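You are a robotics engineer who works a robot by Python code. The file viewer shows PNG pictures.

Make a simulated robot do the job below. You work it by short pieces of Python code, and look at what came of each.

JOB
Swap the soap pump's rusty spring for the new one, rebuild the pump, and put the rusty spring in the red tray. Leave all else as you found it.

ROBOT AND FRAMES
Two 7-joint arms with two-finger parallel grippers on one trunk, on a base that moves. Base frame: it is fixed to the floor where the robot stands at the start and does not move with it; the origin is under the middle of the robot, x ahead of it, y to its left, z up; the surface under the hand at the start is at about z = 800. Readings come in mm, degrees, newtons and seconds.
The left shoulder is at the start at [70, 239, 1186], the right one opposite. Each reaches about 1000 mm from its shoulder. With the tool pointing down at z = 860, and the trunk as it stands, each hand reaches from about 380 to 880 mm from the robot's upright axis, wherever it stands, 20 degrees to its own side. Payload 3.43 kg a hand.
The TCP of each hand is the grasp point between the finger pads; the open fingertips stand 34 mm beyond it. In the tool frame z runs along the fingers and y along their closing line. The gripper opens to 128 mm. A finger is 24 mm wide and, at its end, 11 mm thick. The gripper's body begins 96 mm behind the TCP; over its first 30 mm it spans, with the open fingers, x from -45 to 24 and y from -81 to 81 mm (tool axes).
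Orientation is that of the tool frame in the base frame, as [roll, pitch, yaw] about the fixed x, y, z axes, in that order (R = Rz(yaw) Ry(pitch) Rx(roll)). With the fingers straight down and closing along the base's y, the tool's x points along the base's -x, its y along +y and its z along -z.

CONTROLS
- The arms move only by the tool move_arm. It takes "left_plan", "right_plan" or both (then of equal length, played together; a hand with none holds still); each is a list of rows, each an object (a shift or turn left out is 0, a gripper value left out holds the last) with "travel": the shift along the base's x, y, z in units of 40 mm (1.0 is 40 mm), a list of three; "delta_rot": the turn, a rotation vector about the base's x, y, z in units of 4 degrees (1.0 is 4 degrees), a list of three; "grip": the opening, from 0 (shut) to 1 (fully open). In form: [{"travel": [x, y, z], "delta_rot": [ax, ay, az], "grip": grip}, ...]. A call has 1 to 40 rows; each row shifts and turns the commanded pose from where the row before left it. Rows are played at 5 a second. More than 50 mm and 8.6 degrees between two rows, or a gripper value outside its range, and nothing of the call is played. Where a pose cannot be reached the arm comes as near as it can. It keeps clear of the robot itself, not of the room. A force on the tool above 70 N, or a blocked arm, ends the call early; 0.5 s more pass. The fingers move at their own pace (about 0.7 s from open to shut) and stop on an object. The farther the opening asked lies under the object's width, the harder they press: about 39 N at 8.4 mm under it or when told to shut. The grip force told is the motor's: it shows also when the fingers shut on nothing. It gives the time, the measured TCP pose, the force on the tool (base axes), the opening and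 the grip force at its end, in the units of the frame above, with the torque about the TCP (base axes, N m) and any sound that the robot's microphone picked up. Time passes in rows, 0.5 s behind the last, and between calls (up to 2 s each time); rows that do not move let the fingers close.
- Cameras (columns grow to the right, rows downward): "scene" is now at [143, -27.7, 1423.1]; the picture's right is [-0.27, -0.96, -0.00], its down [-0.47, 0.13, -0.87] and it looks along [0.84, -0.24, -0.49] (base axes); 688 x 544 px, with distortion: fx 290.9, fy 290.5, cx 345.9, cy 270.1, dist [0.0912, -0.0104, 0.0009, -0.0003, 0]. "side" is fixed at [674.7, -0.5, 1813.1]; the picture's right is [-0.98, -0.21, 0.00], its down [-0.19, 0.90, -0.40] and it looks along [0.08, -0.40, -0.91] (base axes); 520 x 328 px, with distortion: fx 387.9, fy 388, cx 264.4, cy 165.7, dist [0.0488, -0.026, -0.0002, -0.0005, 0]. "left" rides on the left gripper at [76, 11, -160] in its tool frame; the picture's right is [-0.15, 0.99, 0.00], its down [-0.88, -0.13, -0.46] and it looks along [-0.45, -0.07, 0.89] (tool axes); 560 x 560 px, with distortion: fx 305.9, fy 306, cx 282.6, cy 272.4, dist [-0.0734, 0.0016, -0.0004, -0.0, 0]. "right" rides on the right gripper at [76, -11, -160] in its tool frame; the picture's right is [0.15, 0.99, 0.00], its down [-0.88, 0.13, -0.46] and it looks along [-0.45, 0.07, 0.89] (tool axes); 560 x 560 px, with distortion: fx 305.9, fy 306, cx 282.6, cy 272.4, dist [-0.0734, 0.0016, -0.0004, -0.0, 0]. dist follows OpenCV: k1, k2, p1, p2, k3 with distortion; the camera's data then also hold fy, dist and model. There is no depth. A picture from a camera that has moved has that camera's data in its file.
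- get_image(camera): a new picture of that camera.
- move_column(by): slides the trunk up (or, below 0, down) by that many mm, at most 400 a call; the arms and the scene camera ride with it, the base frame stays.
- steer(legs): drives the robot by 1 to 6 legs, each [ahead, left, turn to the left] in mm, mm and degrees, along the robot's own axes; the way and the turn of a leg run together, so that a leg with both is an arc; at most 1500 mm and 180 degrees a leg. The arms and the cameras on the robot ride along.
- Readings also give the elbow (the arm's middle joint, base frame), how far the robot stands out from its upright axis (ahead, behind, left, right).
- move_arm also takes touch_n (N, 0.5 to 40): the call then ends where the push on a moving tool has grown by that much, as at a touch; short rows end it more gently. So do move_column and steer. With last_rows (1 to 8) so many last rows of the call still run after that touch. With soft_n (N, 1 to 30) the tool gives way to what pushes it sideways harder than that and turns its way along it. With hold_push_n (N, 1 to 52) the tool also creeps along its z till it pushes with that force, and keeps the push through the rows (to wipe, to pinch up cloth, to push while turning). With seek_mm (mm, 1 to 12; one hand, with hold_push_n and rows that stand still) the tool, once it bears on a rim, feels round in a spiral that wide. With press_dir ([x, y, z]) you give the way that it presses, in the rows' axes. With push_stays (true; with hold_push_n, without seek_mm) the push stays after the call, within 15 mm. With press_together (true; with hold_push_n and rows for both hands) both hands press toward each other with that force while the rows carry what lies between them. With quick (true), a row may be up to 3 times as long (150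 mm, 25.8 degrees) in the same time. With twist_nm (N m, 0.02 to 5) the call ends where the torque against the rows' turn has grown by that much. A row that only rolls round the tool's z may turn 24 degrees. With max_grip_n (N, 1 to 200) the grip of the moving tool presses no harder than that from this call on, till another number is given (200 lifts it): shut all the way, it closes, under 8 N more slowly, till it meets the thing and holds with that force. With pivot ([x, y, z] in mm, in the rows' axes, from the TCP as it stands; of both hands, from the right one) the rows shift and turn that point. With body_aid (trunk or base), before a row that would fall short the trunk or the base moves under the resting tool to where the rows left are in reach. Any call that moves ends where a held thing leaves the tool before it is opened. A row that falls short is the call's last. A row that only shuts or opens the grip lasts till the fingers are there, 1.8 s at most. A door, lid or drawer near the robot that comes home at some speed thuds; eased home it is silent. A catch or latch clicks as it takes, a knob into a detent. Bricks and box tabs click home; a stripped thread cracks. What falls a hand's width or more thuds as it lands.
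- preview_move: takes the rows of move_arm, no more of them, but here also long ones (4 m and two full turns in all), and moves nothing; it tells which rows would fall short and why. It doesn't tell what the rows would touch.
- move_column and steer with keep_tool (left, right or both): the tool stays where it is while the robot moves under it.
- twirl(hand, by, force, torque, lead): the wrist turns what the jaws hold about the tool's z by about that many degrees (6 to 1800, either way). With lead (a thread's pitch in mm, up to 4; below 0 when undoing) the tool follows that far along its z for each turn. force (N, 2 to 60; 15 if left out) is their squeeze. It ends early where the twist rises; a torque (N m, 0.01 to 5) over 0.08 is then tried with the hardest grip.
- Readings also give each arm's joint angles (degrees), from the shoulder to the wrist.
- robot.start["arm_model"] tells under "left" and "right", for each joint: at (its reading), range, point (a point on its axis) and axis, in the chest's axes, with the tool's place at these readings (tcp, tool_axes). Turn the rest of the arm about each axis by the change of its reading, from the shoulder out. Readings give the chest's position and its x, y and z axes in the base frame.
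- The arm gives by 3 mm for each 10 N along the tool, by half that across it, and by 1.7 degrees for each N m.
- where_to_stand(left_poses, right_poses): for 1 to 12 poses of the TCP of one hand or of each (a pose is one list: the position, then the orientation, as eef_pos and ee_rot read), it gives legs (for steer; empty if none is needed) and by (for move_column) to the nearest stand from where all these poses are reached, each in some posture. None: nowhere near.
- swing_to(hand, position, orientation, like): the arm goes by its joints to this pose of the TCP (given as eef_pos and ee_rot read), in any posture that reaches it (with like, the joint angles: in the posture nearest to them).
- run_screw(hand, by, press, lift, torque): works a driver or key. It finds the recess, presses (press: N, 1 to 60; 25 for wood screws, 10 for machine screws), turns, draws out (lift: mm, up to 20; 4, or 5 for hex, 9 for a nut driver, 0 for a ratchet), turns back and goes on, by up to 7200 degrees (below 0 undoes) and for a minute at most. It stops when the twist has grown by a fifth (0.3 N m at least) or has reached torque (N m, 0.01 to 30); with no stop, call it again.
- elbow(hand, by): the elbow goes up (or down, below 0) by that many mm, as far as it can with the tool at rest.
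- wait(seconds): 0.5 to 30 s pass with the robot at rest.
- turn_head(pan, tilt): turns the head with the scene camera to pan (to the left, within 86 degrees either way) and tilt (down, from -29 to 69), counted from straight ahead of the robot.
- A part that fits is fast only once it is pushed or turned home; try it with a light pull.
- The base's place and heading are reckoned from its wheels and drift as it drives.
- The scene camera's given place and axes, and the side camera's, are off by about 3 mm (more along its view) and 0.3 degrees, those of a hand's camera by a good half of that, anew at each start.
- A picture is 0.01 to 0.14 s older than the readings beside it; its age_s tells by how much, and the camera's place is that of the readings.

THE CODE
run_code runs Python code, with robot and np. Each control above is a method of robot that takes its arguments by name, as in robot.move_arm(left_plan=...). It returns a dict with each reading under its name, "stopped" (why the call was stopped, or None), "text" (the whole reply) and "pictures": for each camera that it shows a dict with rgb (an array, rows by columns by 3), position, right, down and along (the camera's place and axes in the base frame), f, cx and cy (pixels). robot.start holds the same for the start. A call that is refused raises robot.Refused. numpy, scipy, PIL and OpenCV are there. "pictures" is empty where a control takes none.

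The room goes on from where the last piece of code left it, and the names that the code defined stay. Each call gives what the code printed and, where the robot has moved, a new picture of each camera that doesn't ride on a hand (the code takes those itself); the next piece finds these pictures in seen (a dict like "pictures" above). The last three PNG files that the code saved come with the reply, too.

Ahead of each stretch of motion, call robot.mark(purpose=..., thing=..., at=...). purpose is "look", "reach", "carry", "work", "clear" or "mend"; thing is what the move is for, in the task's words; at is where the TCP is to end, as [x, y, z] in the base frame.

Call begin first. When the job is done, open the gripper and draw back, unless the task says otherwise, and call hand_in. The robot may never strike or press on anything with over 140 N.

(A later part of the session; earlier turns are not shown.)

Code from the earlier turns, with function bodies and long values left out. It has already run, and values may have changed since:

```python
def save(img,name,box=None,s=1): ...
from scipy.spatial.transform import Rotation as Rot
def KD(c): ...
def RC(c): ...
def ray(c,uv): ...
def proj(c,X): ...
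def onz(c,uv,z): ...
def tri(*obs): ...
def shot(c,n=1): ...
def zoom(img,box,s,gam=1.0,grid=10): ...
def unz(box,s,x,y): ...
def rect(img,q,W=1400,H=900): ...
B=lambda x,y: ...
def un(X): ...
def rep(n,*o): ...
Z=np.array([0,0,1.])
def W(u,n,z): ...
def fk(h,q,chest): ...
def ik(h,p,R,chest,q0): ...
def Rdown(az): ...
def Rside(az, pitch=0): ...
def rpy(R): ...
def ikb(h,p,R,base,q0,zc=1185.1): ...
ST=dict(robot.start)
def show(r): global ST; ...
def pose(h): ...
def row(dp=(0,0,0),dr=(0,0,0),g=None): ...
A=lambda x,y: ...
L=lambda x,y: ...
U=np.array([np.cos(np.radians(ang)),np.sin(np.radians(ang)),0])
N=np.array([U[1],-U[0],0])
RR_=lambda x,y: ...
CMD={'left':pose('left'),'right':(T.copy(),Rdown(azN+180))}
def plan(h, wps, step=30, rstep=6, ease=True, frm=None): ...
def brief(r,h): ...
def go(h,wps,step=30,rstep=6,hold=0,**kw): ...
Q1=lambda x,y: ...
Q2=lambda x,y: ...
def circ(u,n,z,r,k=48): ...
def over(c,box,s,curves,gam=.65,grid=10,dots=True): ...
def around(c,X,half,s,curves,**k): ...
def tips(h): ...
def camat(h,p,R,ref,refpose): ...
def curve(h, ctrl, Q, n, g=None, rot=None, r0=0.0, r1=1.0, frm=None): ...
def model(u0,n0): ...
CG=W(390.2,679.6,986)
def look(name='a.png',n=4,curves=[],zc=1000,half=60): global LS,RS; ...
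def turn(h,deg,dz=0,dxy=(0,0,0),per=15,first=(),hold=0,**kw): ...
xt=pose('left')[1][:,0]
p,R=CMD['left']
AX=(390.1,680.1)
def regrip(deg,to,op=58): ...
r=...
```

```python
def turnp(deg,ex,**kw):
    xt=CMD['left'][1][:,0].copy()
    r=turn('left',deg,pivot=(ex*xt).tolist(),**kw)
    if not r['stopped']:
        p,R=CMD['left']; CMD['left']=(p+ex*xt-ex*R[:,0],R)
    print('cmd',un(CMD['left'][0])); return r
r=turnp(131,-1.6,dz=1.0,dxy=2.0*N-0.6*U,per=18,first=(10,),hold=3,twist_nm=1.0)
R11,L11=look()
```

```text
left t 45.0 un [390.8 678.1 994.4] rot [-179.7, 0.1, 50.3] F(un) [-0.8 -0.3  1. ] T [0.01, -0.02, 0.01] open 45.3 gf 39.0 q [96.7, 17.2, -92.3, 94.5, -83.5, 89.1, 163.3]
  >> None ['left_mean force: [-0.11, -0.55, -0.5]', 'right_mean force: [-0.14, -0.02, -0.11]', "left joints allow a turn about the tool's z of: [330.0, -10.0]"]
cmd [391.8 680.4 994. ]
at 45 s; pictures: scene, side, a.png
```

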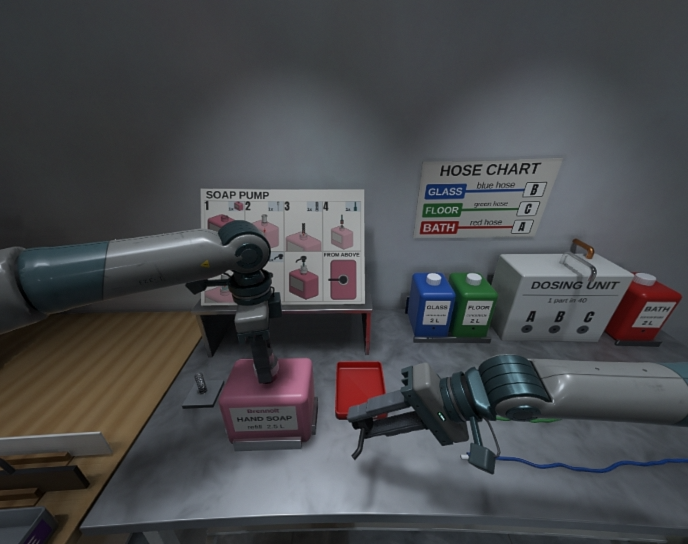

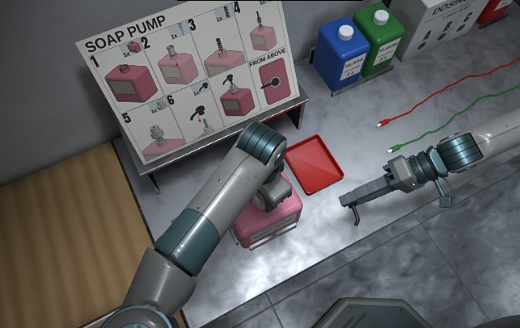

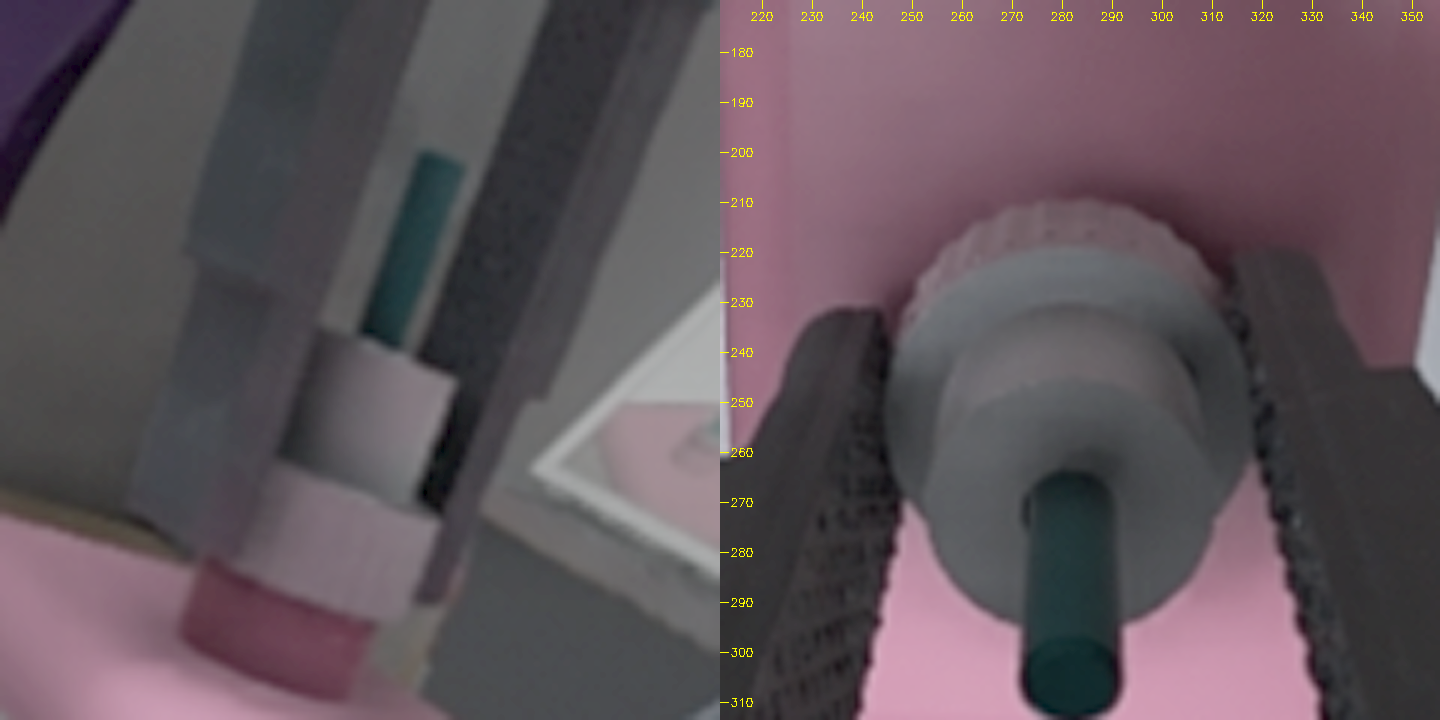

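```python
CFREE=pose('left'); CFREEcmd=CMD['left']
CSET=W(500,580,839)
robot.mark(purpose='carry',thing='pump collar',at=CSET.tolist())
p,R=CMD['left']
r=go('left',[(p+48*Z+0.4*N,None,None,6)],touch_n=6)
R12,L12=look('b.png'); LP12=pose('left')
if not r['stopped']:
    r=go('left',[(p+98*Z+0.4*N,None,None,14)])
    R13,L13=look(zc=1020); LP13=pose('left')
```

```text
left t 47.7 un [ 390.6  678.2 1043.4] rot [-179.7, 0.1, 50.3] F(un) [-0.7 -0.4 -1. ] T [-0.06, -0.02, -0.01] open 45.3 gf 38.8 q [100.2, 16.9, -90.0, 93.3, -80.0, 92.3, 162.7]
  >> None ["left joints allow a turn about the tool's z of: [330.0, -10.0]"]
left t 49.5 un [ 391.4  677.6 1092.8] rot [-179.7, 0.1, 50.3] F(un) [ 0.   0.4 -0.3] T [-0.02, 0.01, 0.02] open 45.3 gf 39.0 q [104.0, 16.4, -87.7, 91.0, -76.3, 95.8, 161.6]
  >> None ["left joints allow a turn about the tool's z of: [330.0, -10.0]"]
at 50 s; pictures: scene, side, b.png, a.png
```

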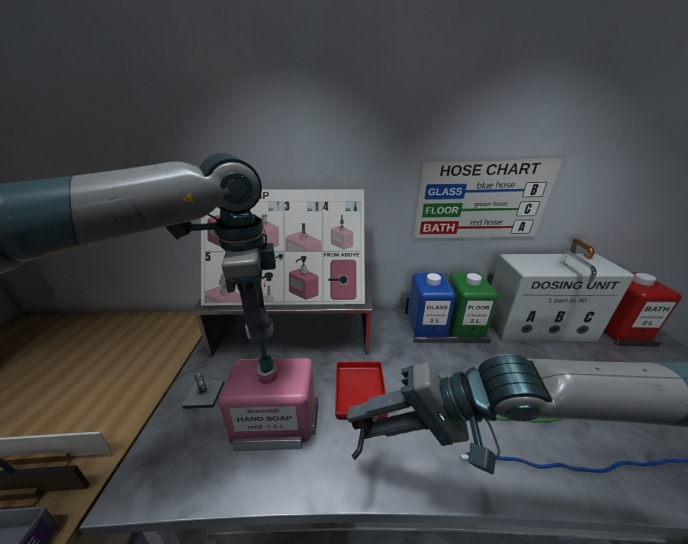

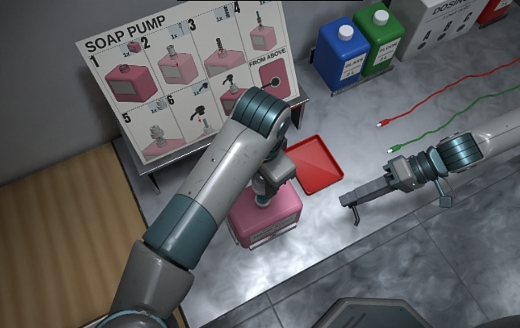

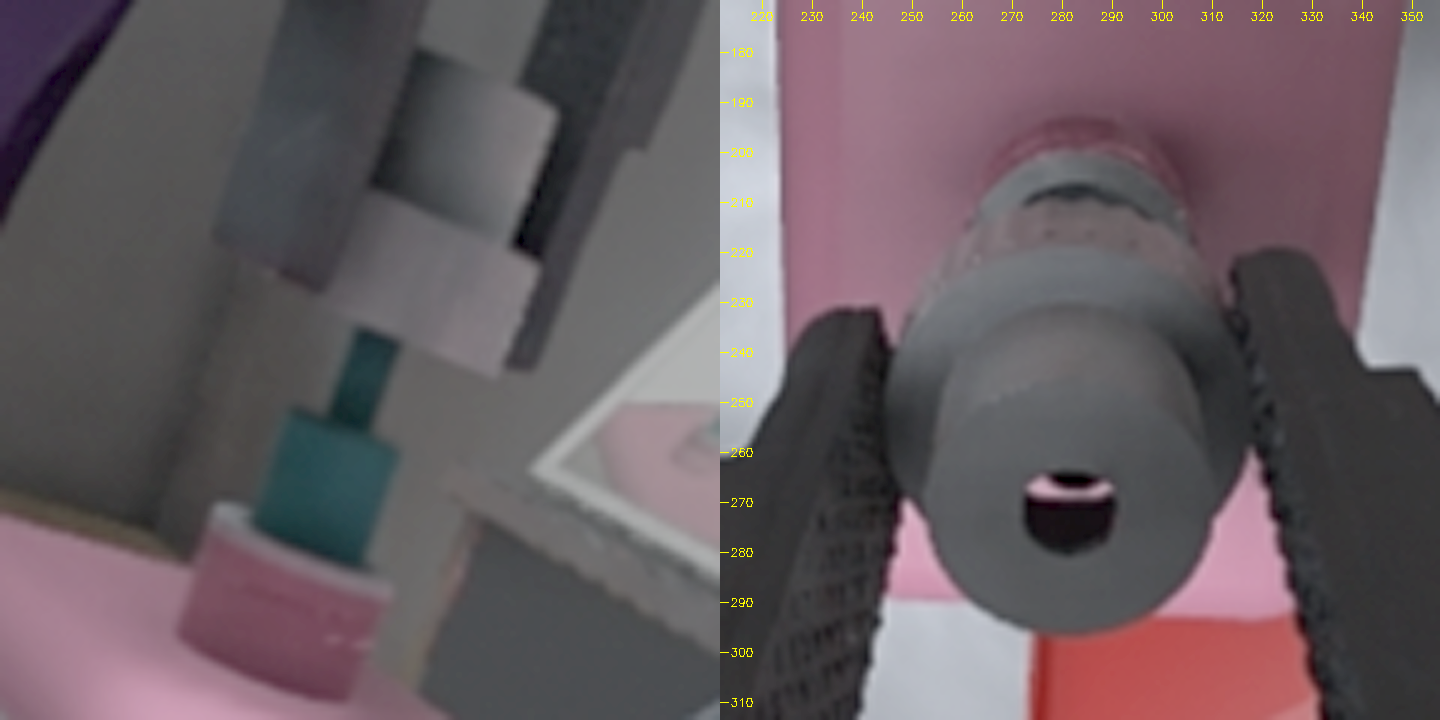

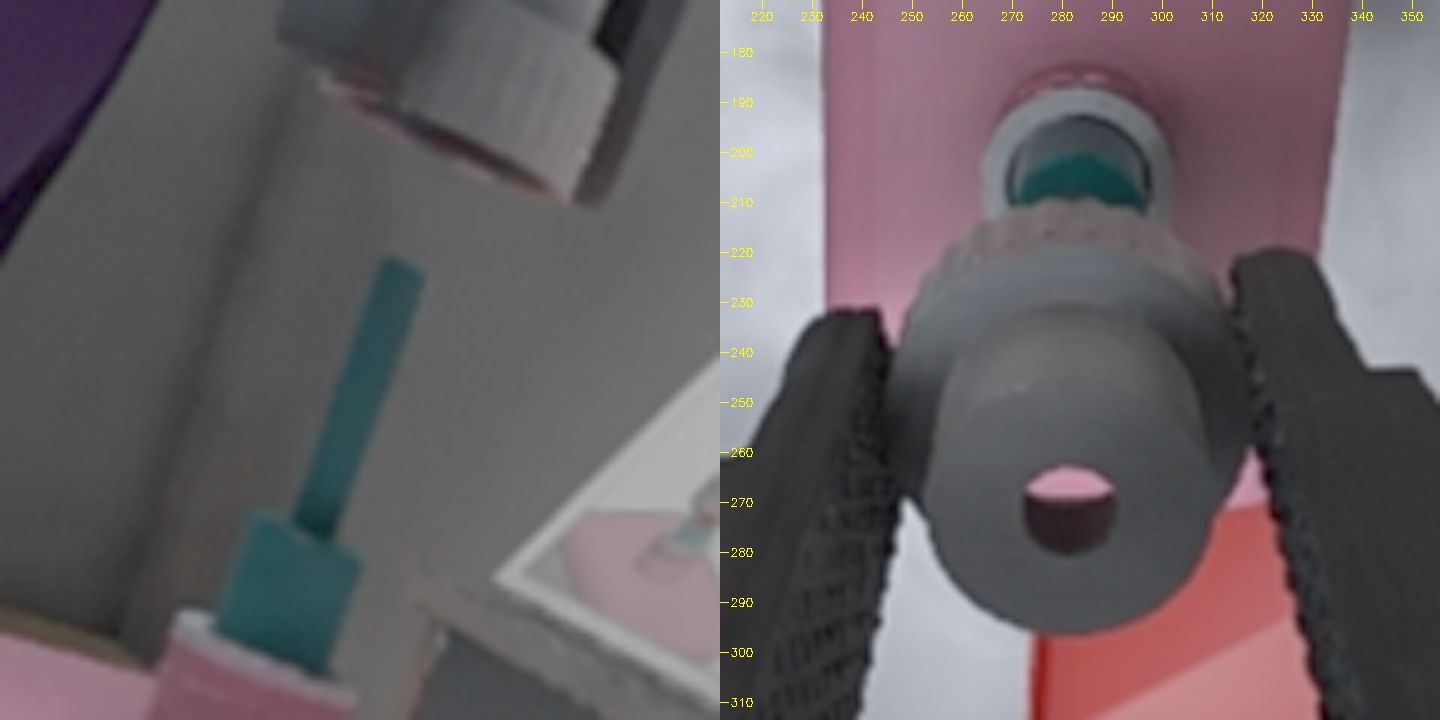

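```python
RL=CMD['left'][1].copy()
def fly(h,ctrl,Q,n,g=None,extra=[],**kw):
    rows,end,pts=curve(h,ctrl,Q,n,g=g)
    r=robot.move_arm(**{h+'_plan':rows+extra},**kw); brief(r,h)
    CMD[h]=end if not r['stopped'] else pose(h); return r
CSET=W(562,572,838)
robot.mark(purpose='carry',thing='pump collar',at=CSET.tolist())
r=fly('left',[W(520,600,1105),W(562,572,1030),W(562,572,850)],RL,14)
if not r['stopped']:
    r=go('left',[(W(562,572,832),None,None,1.5)],touch_n=3)
R14=shot('right',3); L14=shot('left',3)
save(np.hstack([np.rot90(around(R14,W(562,572,830),45,8,[],grid=0)),over(L14,(212,170,356,314),5,[])]),'a.png')
```

```text
left t 53.6 un [561.2 569.8 850.1] rot [-179.7, 0.1, 50.3] F(un) [ 0.6  0.1 -0.4] T [0.06, 0.0, 0.0] open 45.3 gf 38.9 q [84.1, 43.4, -98.4, 114.2, -99.1, 80.3, 158.0]
  >> None ["left joints allow a turn about the tool's z of: [330.0, -10.0]"]
left t 56.8 un [560.  569.9 835.1] rot [-179.7, 0.1, 50.3] F(un) [0.1 0.6 0. ] T [0.0, 0.0, 0.0] open 45.3 gf 39.3 q [82.6, 43.1, -98.8, 113.5, -100.5, 79.5, 157.9]
  >> stopped in row 13 (left hand): the force on the tool changed by as much as was asked; the commanded pose now lies on the row's line, as far along as the tool got ["left joints allow a turn about the tool's z of: [330.0, -10.0]", "stopped in row 13 (left hand): the force on the tool changed by as much as was asked; the commanded pose now lies on the row's line, as far along as the tool got"]
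at 57 s; pictures: scene, side, a.png
```

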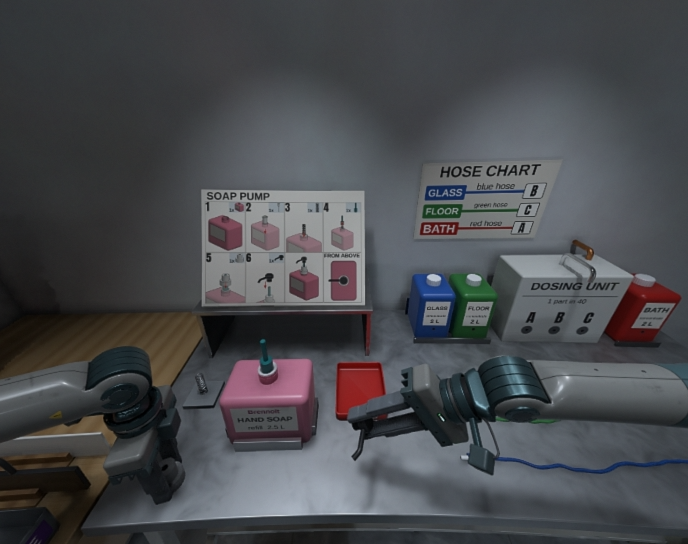

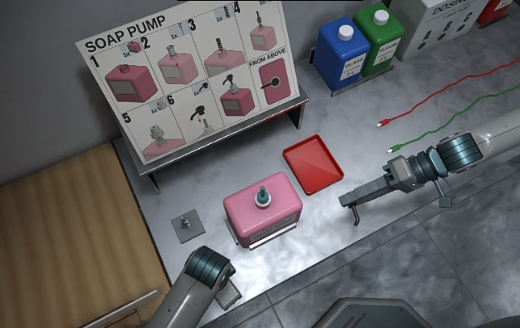

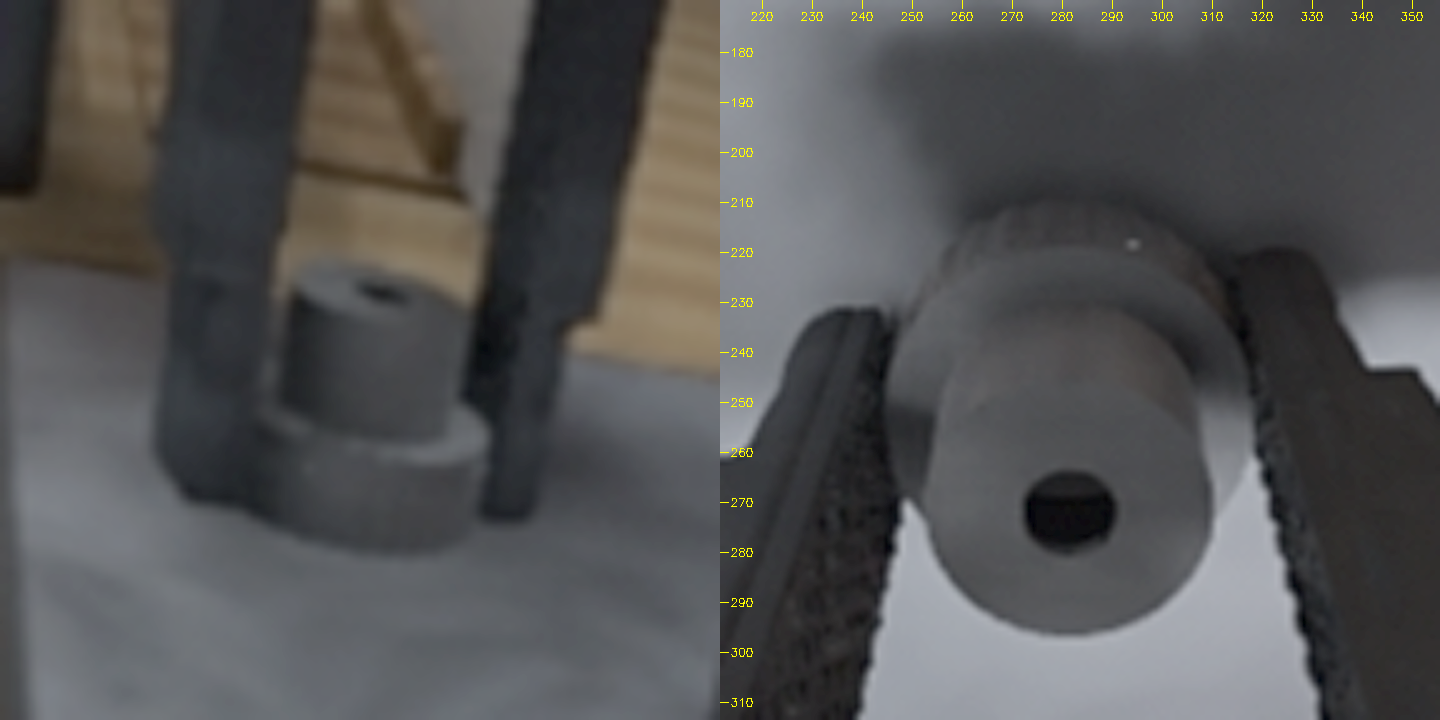

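```python
CSETpose=pose('left'); CMD['left']=(W(560.7,569.9,835.1),RL); CSET=CMD['left'][0].copy()
AX=(389.6,679.5)
robot.mark(purpose='clear',thing='pump collar',at=(CSET+60*Z).tolist())
r=go('left',[(CSET,None,62),(CSET+12*Z,None,None),(CSET+62*Z,None,None,25)])
robot.mark(purpose='reach',thing='piston',at=W(*AX,1003).tolist())
r=fly('left',[W(560,572,1060),W(470,630,1130),W(*AX,1085)],RL,12,g=46)
M=[circ(*AX,1036,4.5,16),circ(*AX,986,12),circ(*AX,963,18)]
R15,L15=look(curves=M); LP15=pose('left')
```

```text
left t 58.5 un [560.2 570.8 899. ] rot [-179.7, 0.1, 50.3] F(un) [-0.5 -0.2  0.2] T [0.0, -0.02, 0.03] open 62.6 gf 0.1 q [87.5, 43.9, -95.3, 115.6, -94.5, 84.4, 158.0]
  >> None ["left joints allow a turn about the tool's z of: [330.0, -10.0]"]
left t 62.0 un [ 389.6  680.5 1084.6] rot [-179.8, 0.0, 50.2] F(un) [0.7 0.1 0.6] T [0.01, -0.02, 0.01] open 46.5 gf 0.0 q [103.1, 16.1, -87.7, 91.0, -77.2, 95.6, 161.8]
  >> None ["left joints allow a turn about the tool's z of: [330.0, -10.0]"]
at 62 s; pictures: scene, side, a.png
```

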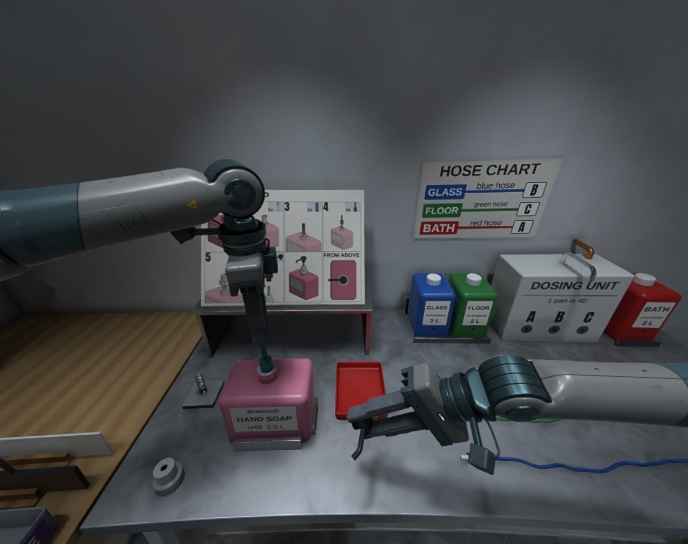

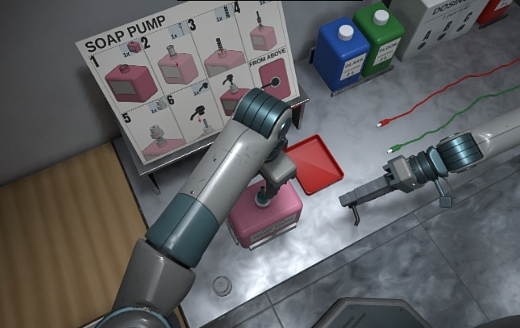

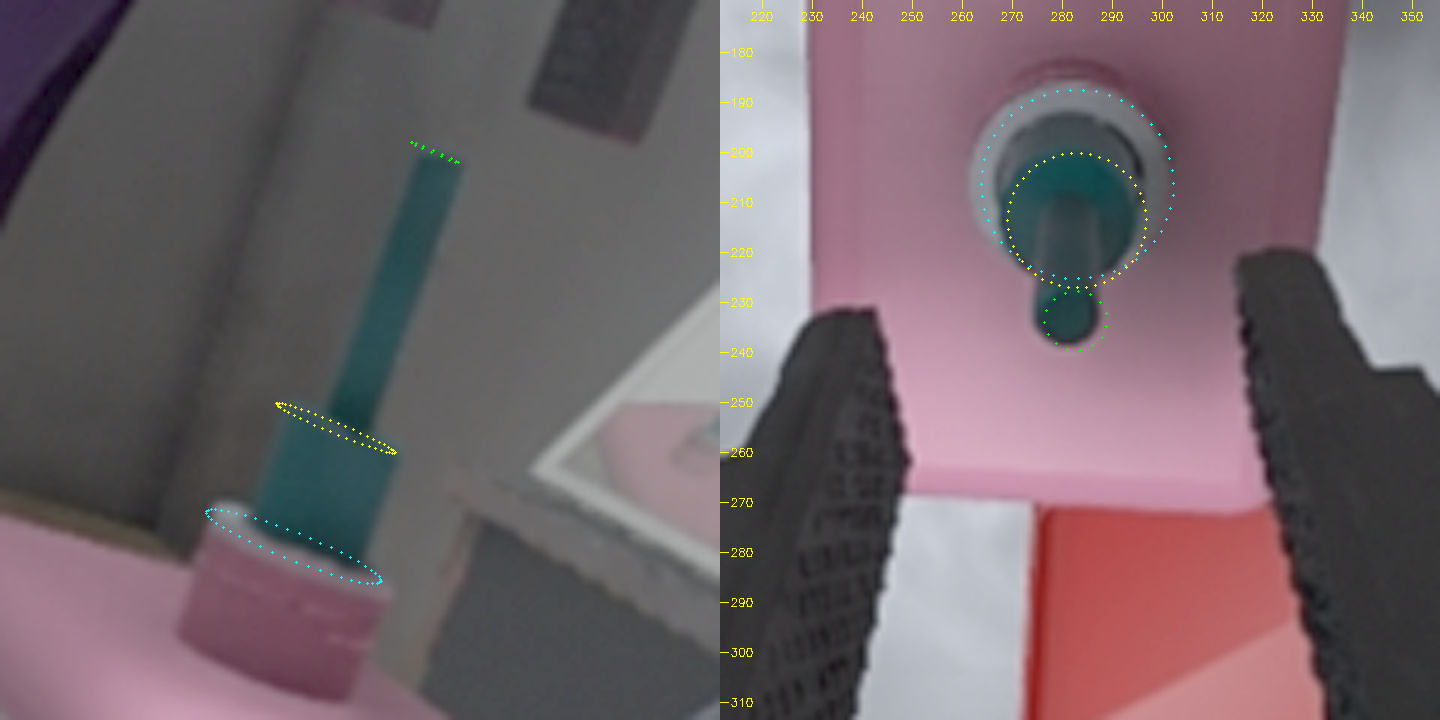

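```python
PG=W(390.4,678.4,1003)
r=go('left',[(PG,None,38),(PG,None,0)],step=18,hold=5,max_grip_n=20)
PGpose=pose('left')
R16,L16=look('b.png')
PSET=W(562,662,840)
robot.mark(purpose='carry',thing='piston',at=PSET.tolist())
r=go('left',[(PG+42*Z,None,None,6)],touch_n=6)
R17,L17=look(); LP17=pose('left')
```

```text
left t 65.5 un [ 390.1  678.6 1003.3] rot [180.0, -0.2, 50.2] F(un) [-1.4  1.1  0. ] T [-0.07, -0.02, -0.02] open 23.4 gf 19.1 q [96.9, 17.2, -91.4, 94.7, -83.4, 90.2, 163.5]
  >> None ['left_mean force: [0.52, -1.47, -0.12]', 'right_mean force: [-0.07, -0.24, -0.3]', "left joints allow a turn about the tool's z of: [330.0, -10.0]"]
left t 68.0 un [ 391.8  679.3 1045.1] rot [-179.9, -0.3, 50.2] F(un) [ 0.5 -0.9 -0.8] T [0.01, -0.02, 0.0] open 23.4 gf 19.3 q [100.0, 16.8, -89.4, 93.3, -80.2, 93.1, 162.8]
  >> None ["left joints allow a turn about the tool's z of: [330.0, -10.0]"]
at 68 s; pictures: scene, side, b.png, a.png
```

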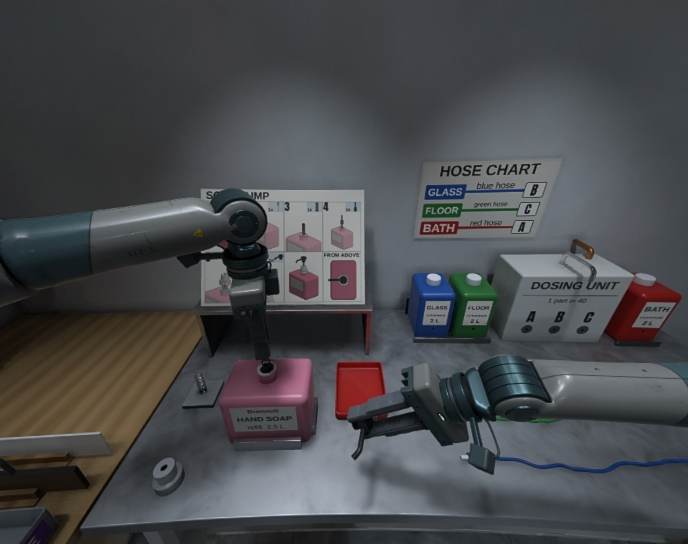

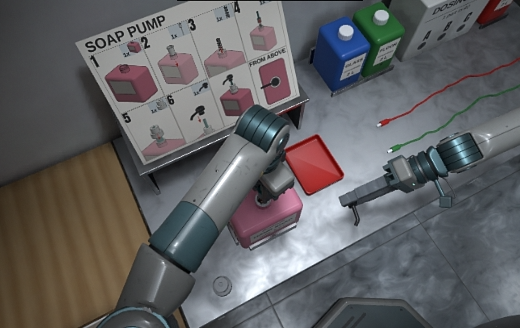

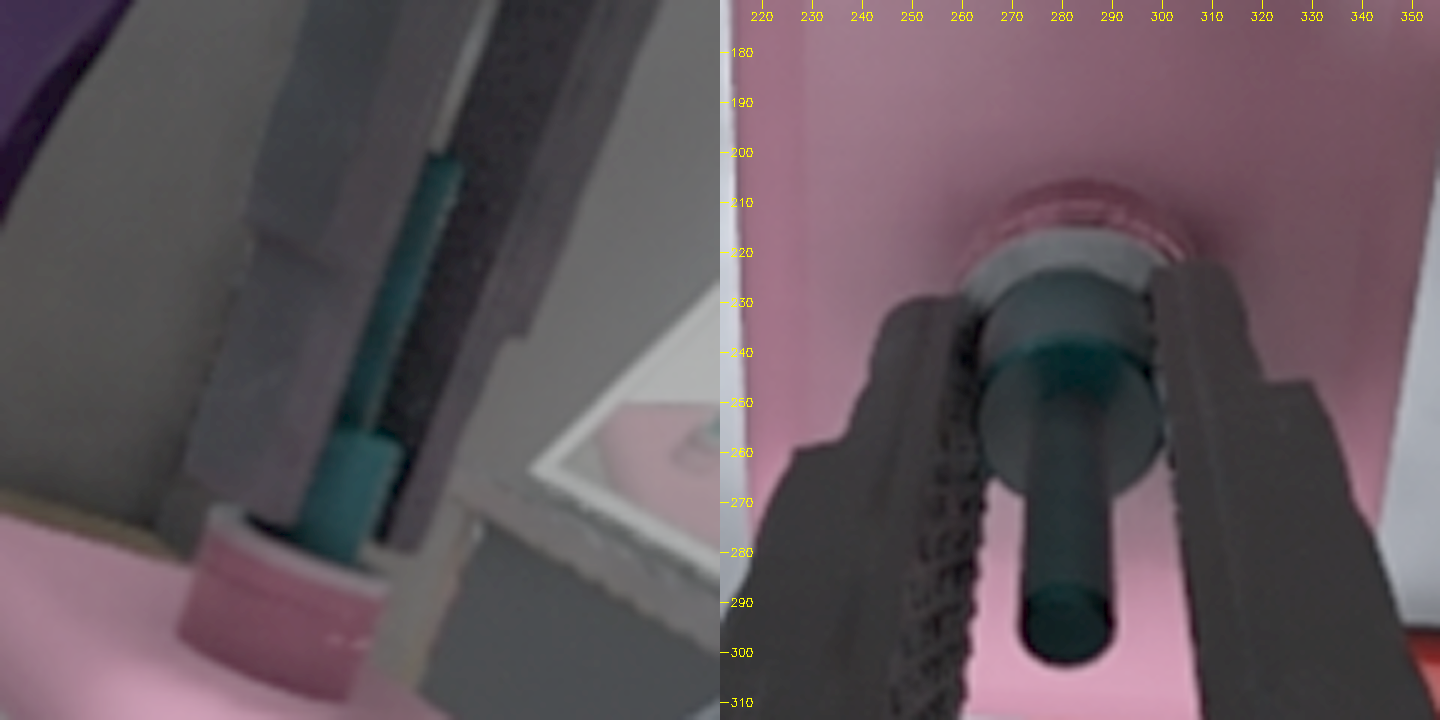

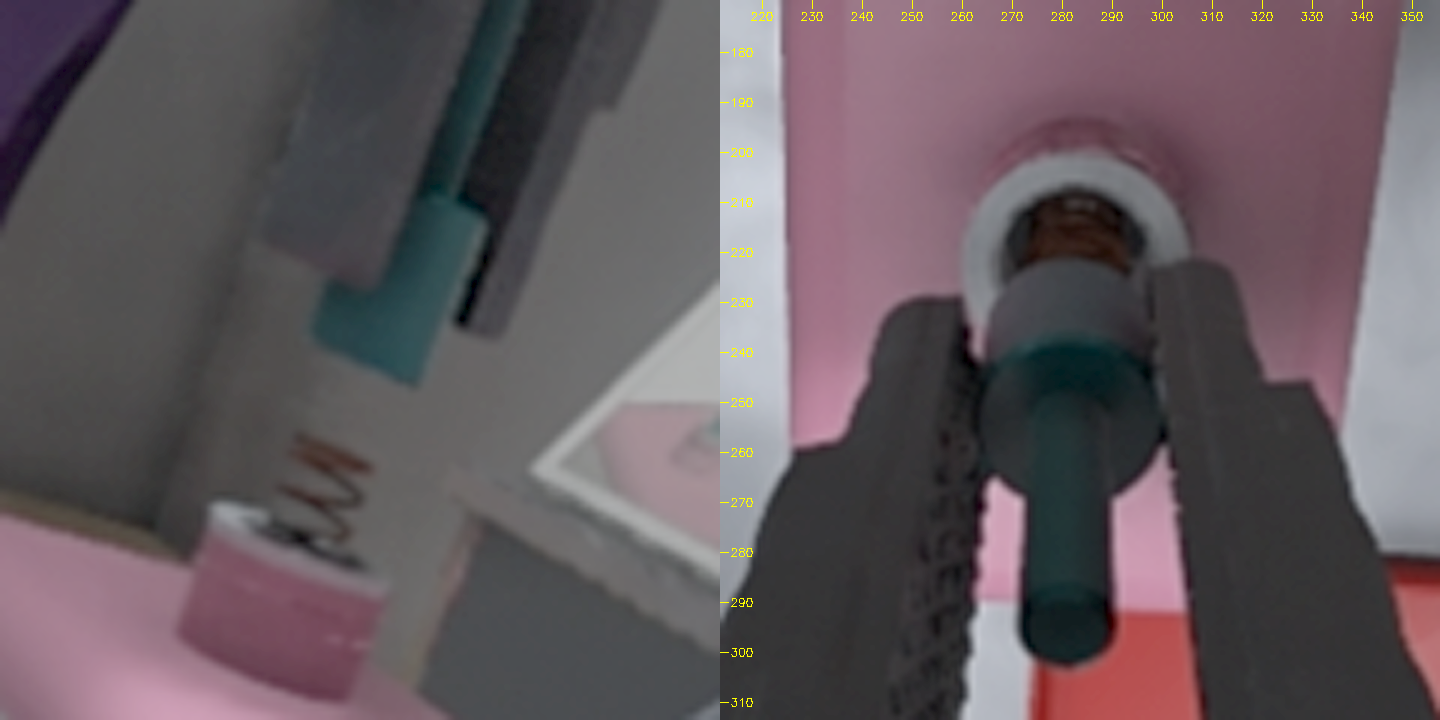

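```python
r=fly('left',[W(540,662,1060),W(565,660,1030),W(565,660,858)],RL,13)
if not r['stopped']:
    r=go('left',[(W(565,660,838),None,None,1.5)],touch_n=2.5)
R18=shot('right',3); L18=shot('left',3); C18=shot('scene',3)
save(np.hstack([around(C18,W(565,660,840),45,8,[],grid=0),over(L18,(212,170,356,314),5,[])]),'a.png')
save(zoom(L18['rgb'],(200,80,560,360),3,.6,20),'b.png')
```

```text
left t 71.2 un [565.1 660.2 860.6] rot [-179.9, -0.2, 50.2] F(un) [-0.4  0.7  0.5] T [0.01, -0.05, 0.0] open 23.4 gf 19.3 q [85.4, 35.5, -97.2, 96.8, -95.1, 80.7, 147.9]
  >> None ["left joints allow a turn about the tool's z of: [320.0, -20.0]"]
left t 74.3 un [565.9 659.4 846.5] rot [-179.9, -0.3, 50.2] F(un) [ 0.2  0.9 -0.8] T [-0.02, 0.0, -0.01] open 23.4 gf 19.9 q [84.2, 35.3, -97.5, 96.1, -96.0, 79.9, 147.7]
  >> stopped in row 13 (left hand): the force on the tool changed by as much as was asked; the commanded pose now lies on the row's line, as far along as the tool got ["left joints allow a turn about the tool's z of: [320.0, -20.0]", "stopped in row 13 (left hand): the force on the tool changed by as much as was asked; the commanded pose now lies on the row's line, as far along as the tool got"]
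at 74 s; pictures: scene, side, a.png, b.png
```

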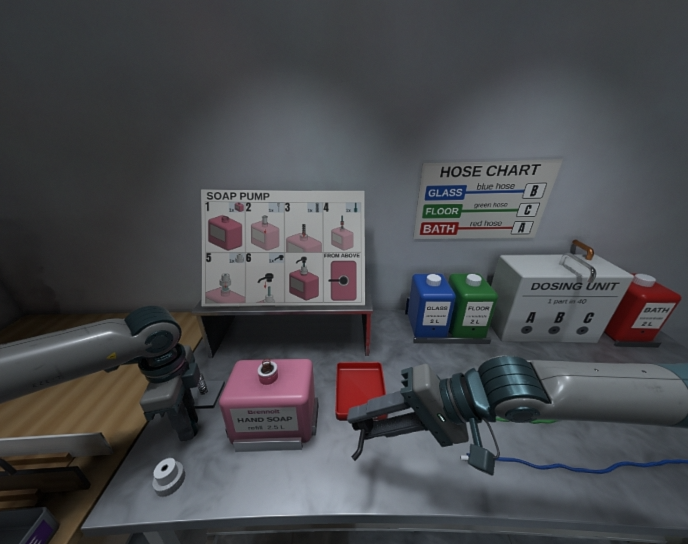

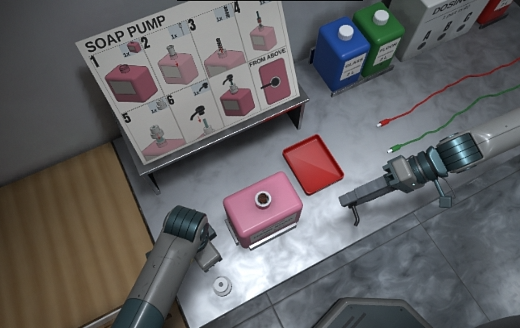

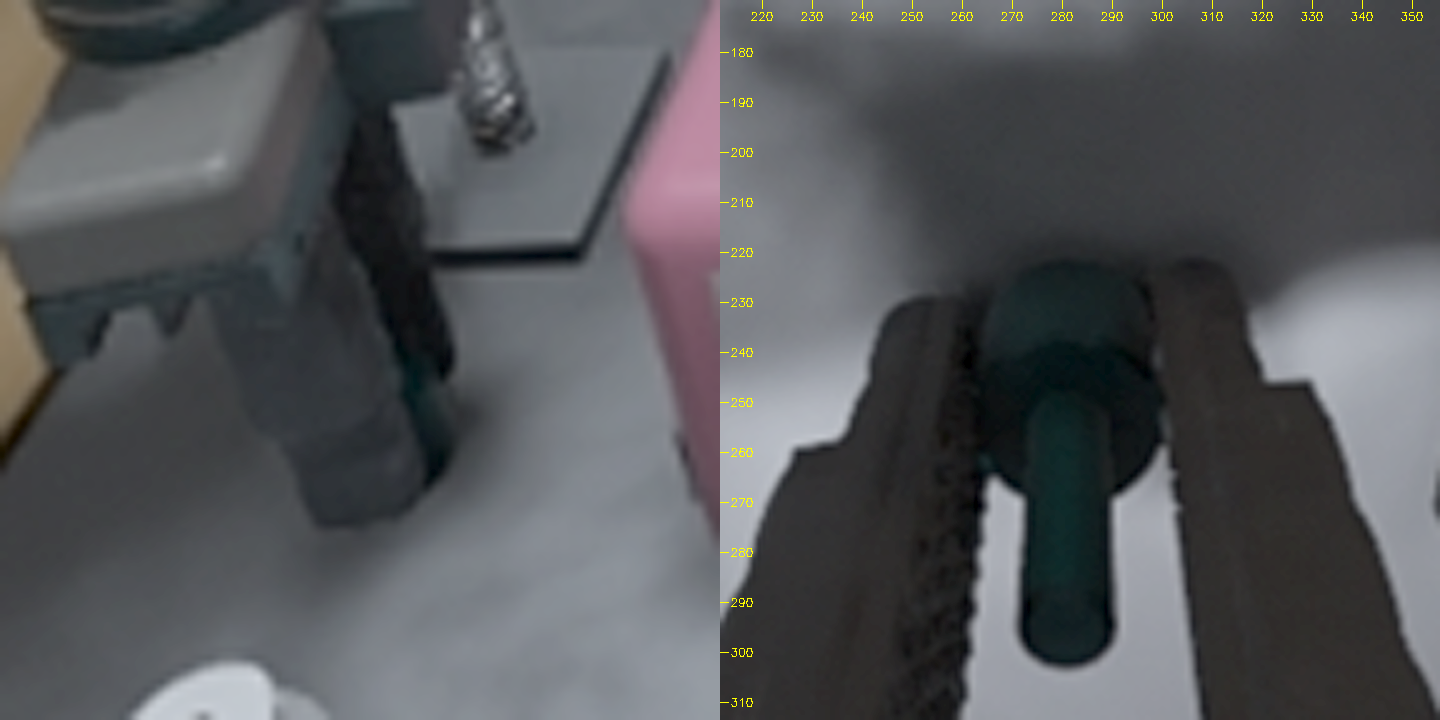

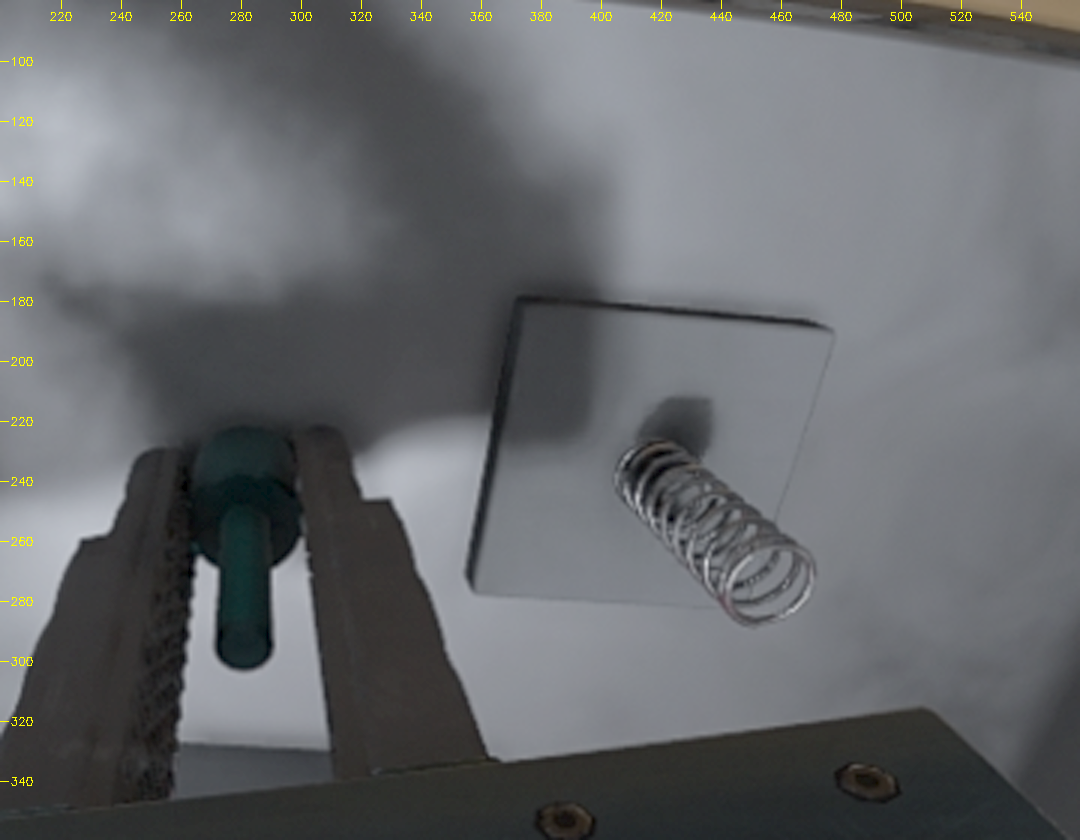

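```python
PSETpose=pose('left'); LP18=PSETpose; CMD['left']=(W(565.4,660,846.3),RL); PSET=CMD['left'][0].copy()
AX=(390.0,679.1)
robot.mark(purpose='clear',thing='piston',at=(PSET+75*Z).tolist())
r=go('left',[(PSET,None,30),(PSET,None,42),(PSET+10*Z,None,None),(PSET+75*Z,None,None,25)])
L19a=shot('left',3); LP19a=pose('left')
robot.mark(purpose='reach',thing='rusty spring',at=W(*AX,1002).tolist())
r=fly('left',[W(565,660,1040),W(450,675,1085),W(*AX,1032)],RL,11,g=36)
M=[circ(*AX,983,8.5,24),circ(*AX,965,18),circ(*AX,965,13)]
R19,L19=look(curves=M); LP19=pose('left')
```

```text
left t 76.4 un [564.1 658.6 920.4] rot [-179.8, -0.2, 50.1] F(un) [-0.3  0.   0. ] T [0.04, 0.02, -0.03] open 42.6 gf 0.0 q [89.7, 36.1, -94.2, 98.1, -90.8, 85.9, 148.1]
  >> None ["left joints allow a turn about the tool's z of: [320.0, -20.0]"]
left t 79.1 un [ 388.9  678.7 1031.4] rot [-180.0, 0.1, 50.1] F(un) [-0.6 -0.2 -0.1] T [0.02, -0.04, 0.02] open 37.9 gf 0.1 q [99.0, 16.9, -90.1, 93.8, -81.3, 91.8, 163.1]
  >> None ["left joints allow a turn about the tool's z of: [330.0, -10.0]"]
at 79 s; pictures: scene, side, a.png
```

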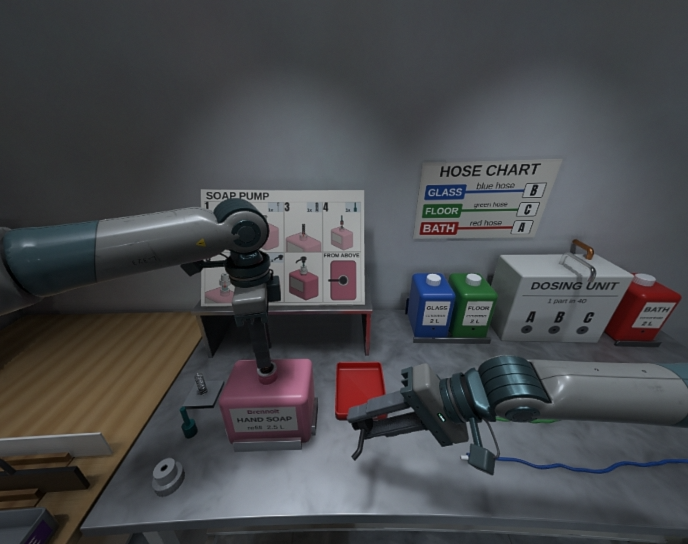

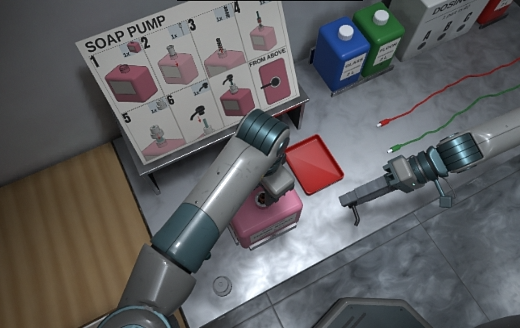

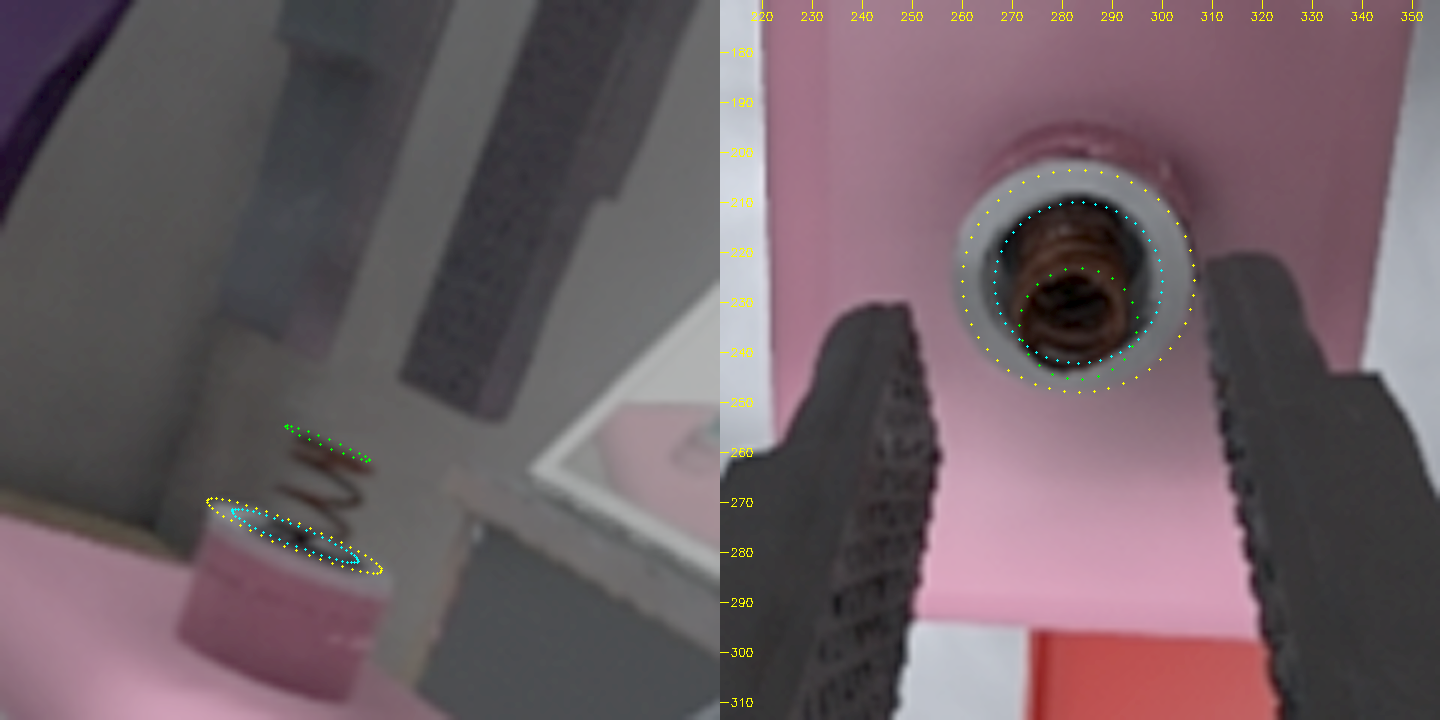

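```python
SG=W(390.8,679.2,1001.3)
r=go('left',[(SG,None,28),(SG,None,0)],step=9,hold=6,max_grip_n=12)
SGpose=pose('left')
R20,L20=look('b.png')
if 12<ST['left_opening']<22:
    robot.mark(purpose='carry',thing='rusty spring',at=W(200,760,880).tolist())
    r=go('left',[(SG+58*Z,None,None,6)],touch_n=5)
    R21,L21=look(); LP21=pose('left')
```

```text
left t 82.8 un [ 391.   680.2 1001.2] rot [-179.9, 0.0, 50.0] F(un) [-0.7  1.   0.3] T [0.01, 0.0, -0.01] open 16.0 gf 10.1 q [96.7, 17.0, -91.5, 94.4, -83.6, 90.0, 163.3]
  >> None ['left_mean force: [0.17, -0.03, -0.32]', 'right_mean force: [-0.3, 0.1, -0.04]', "left joints allow a turn about the tool's z of: [330.0, -10.0]"]
left t 85.8 un [ 392.   680.2 1059.5] rot [-179.9, 0.0, 50.1] F(un) [0.2 0.4 0.5] T [-0.02, -0.01, -0.01] open 16.0 gf 9.7 q [101.0, 16.7, -88.7, 92.5, -79.3, 93.9, 162.2]
  >> None ["left joints allow a turn about the tool's z of: [330.0, -10.0]"]
at 86 s; pictures: scene, side, b.png, a.png
```

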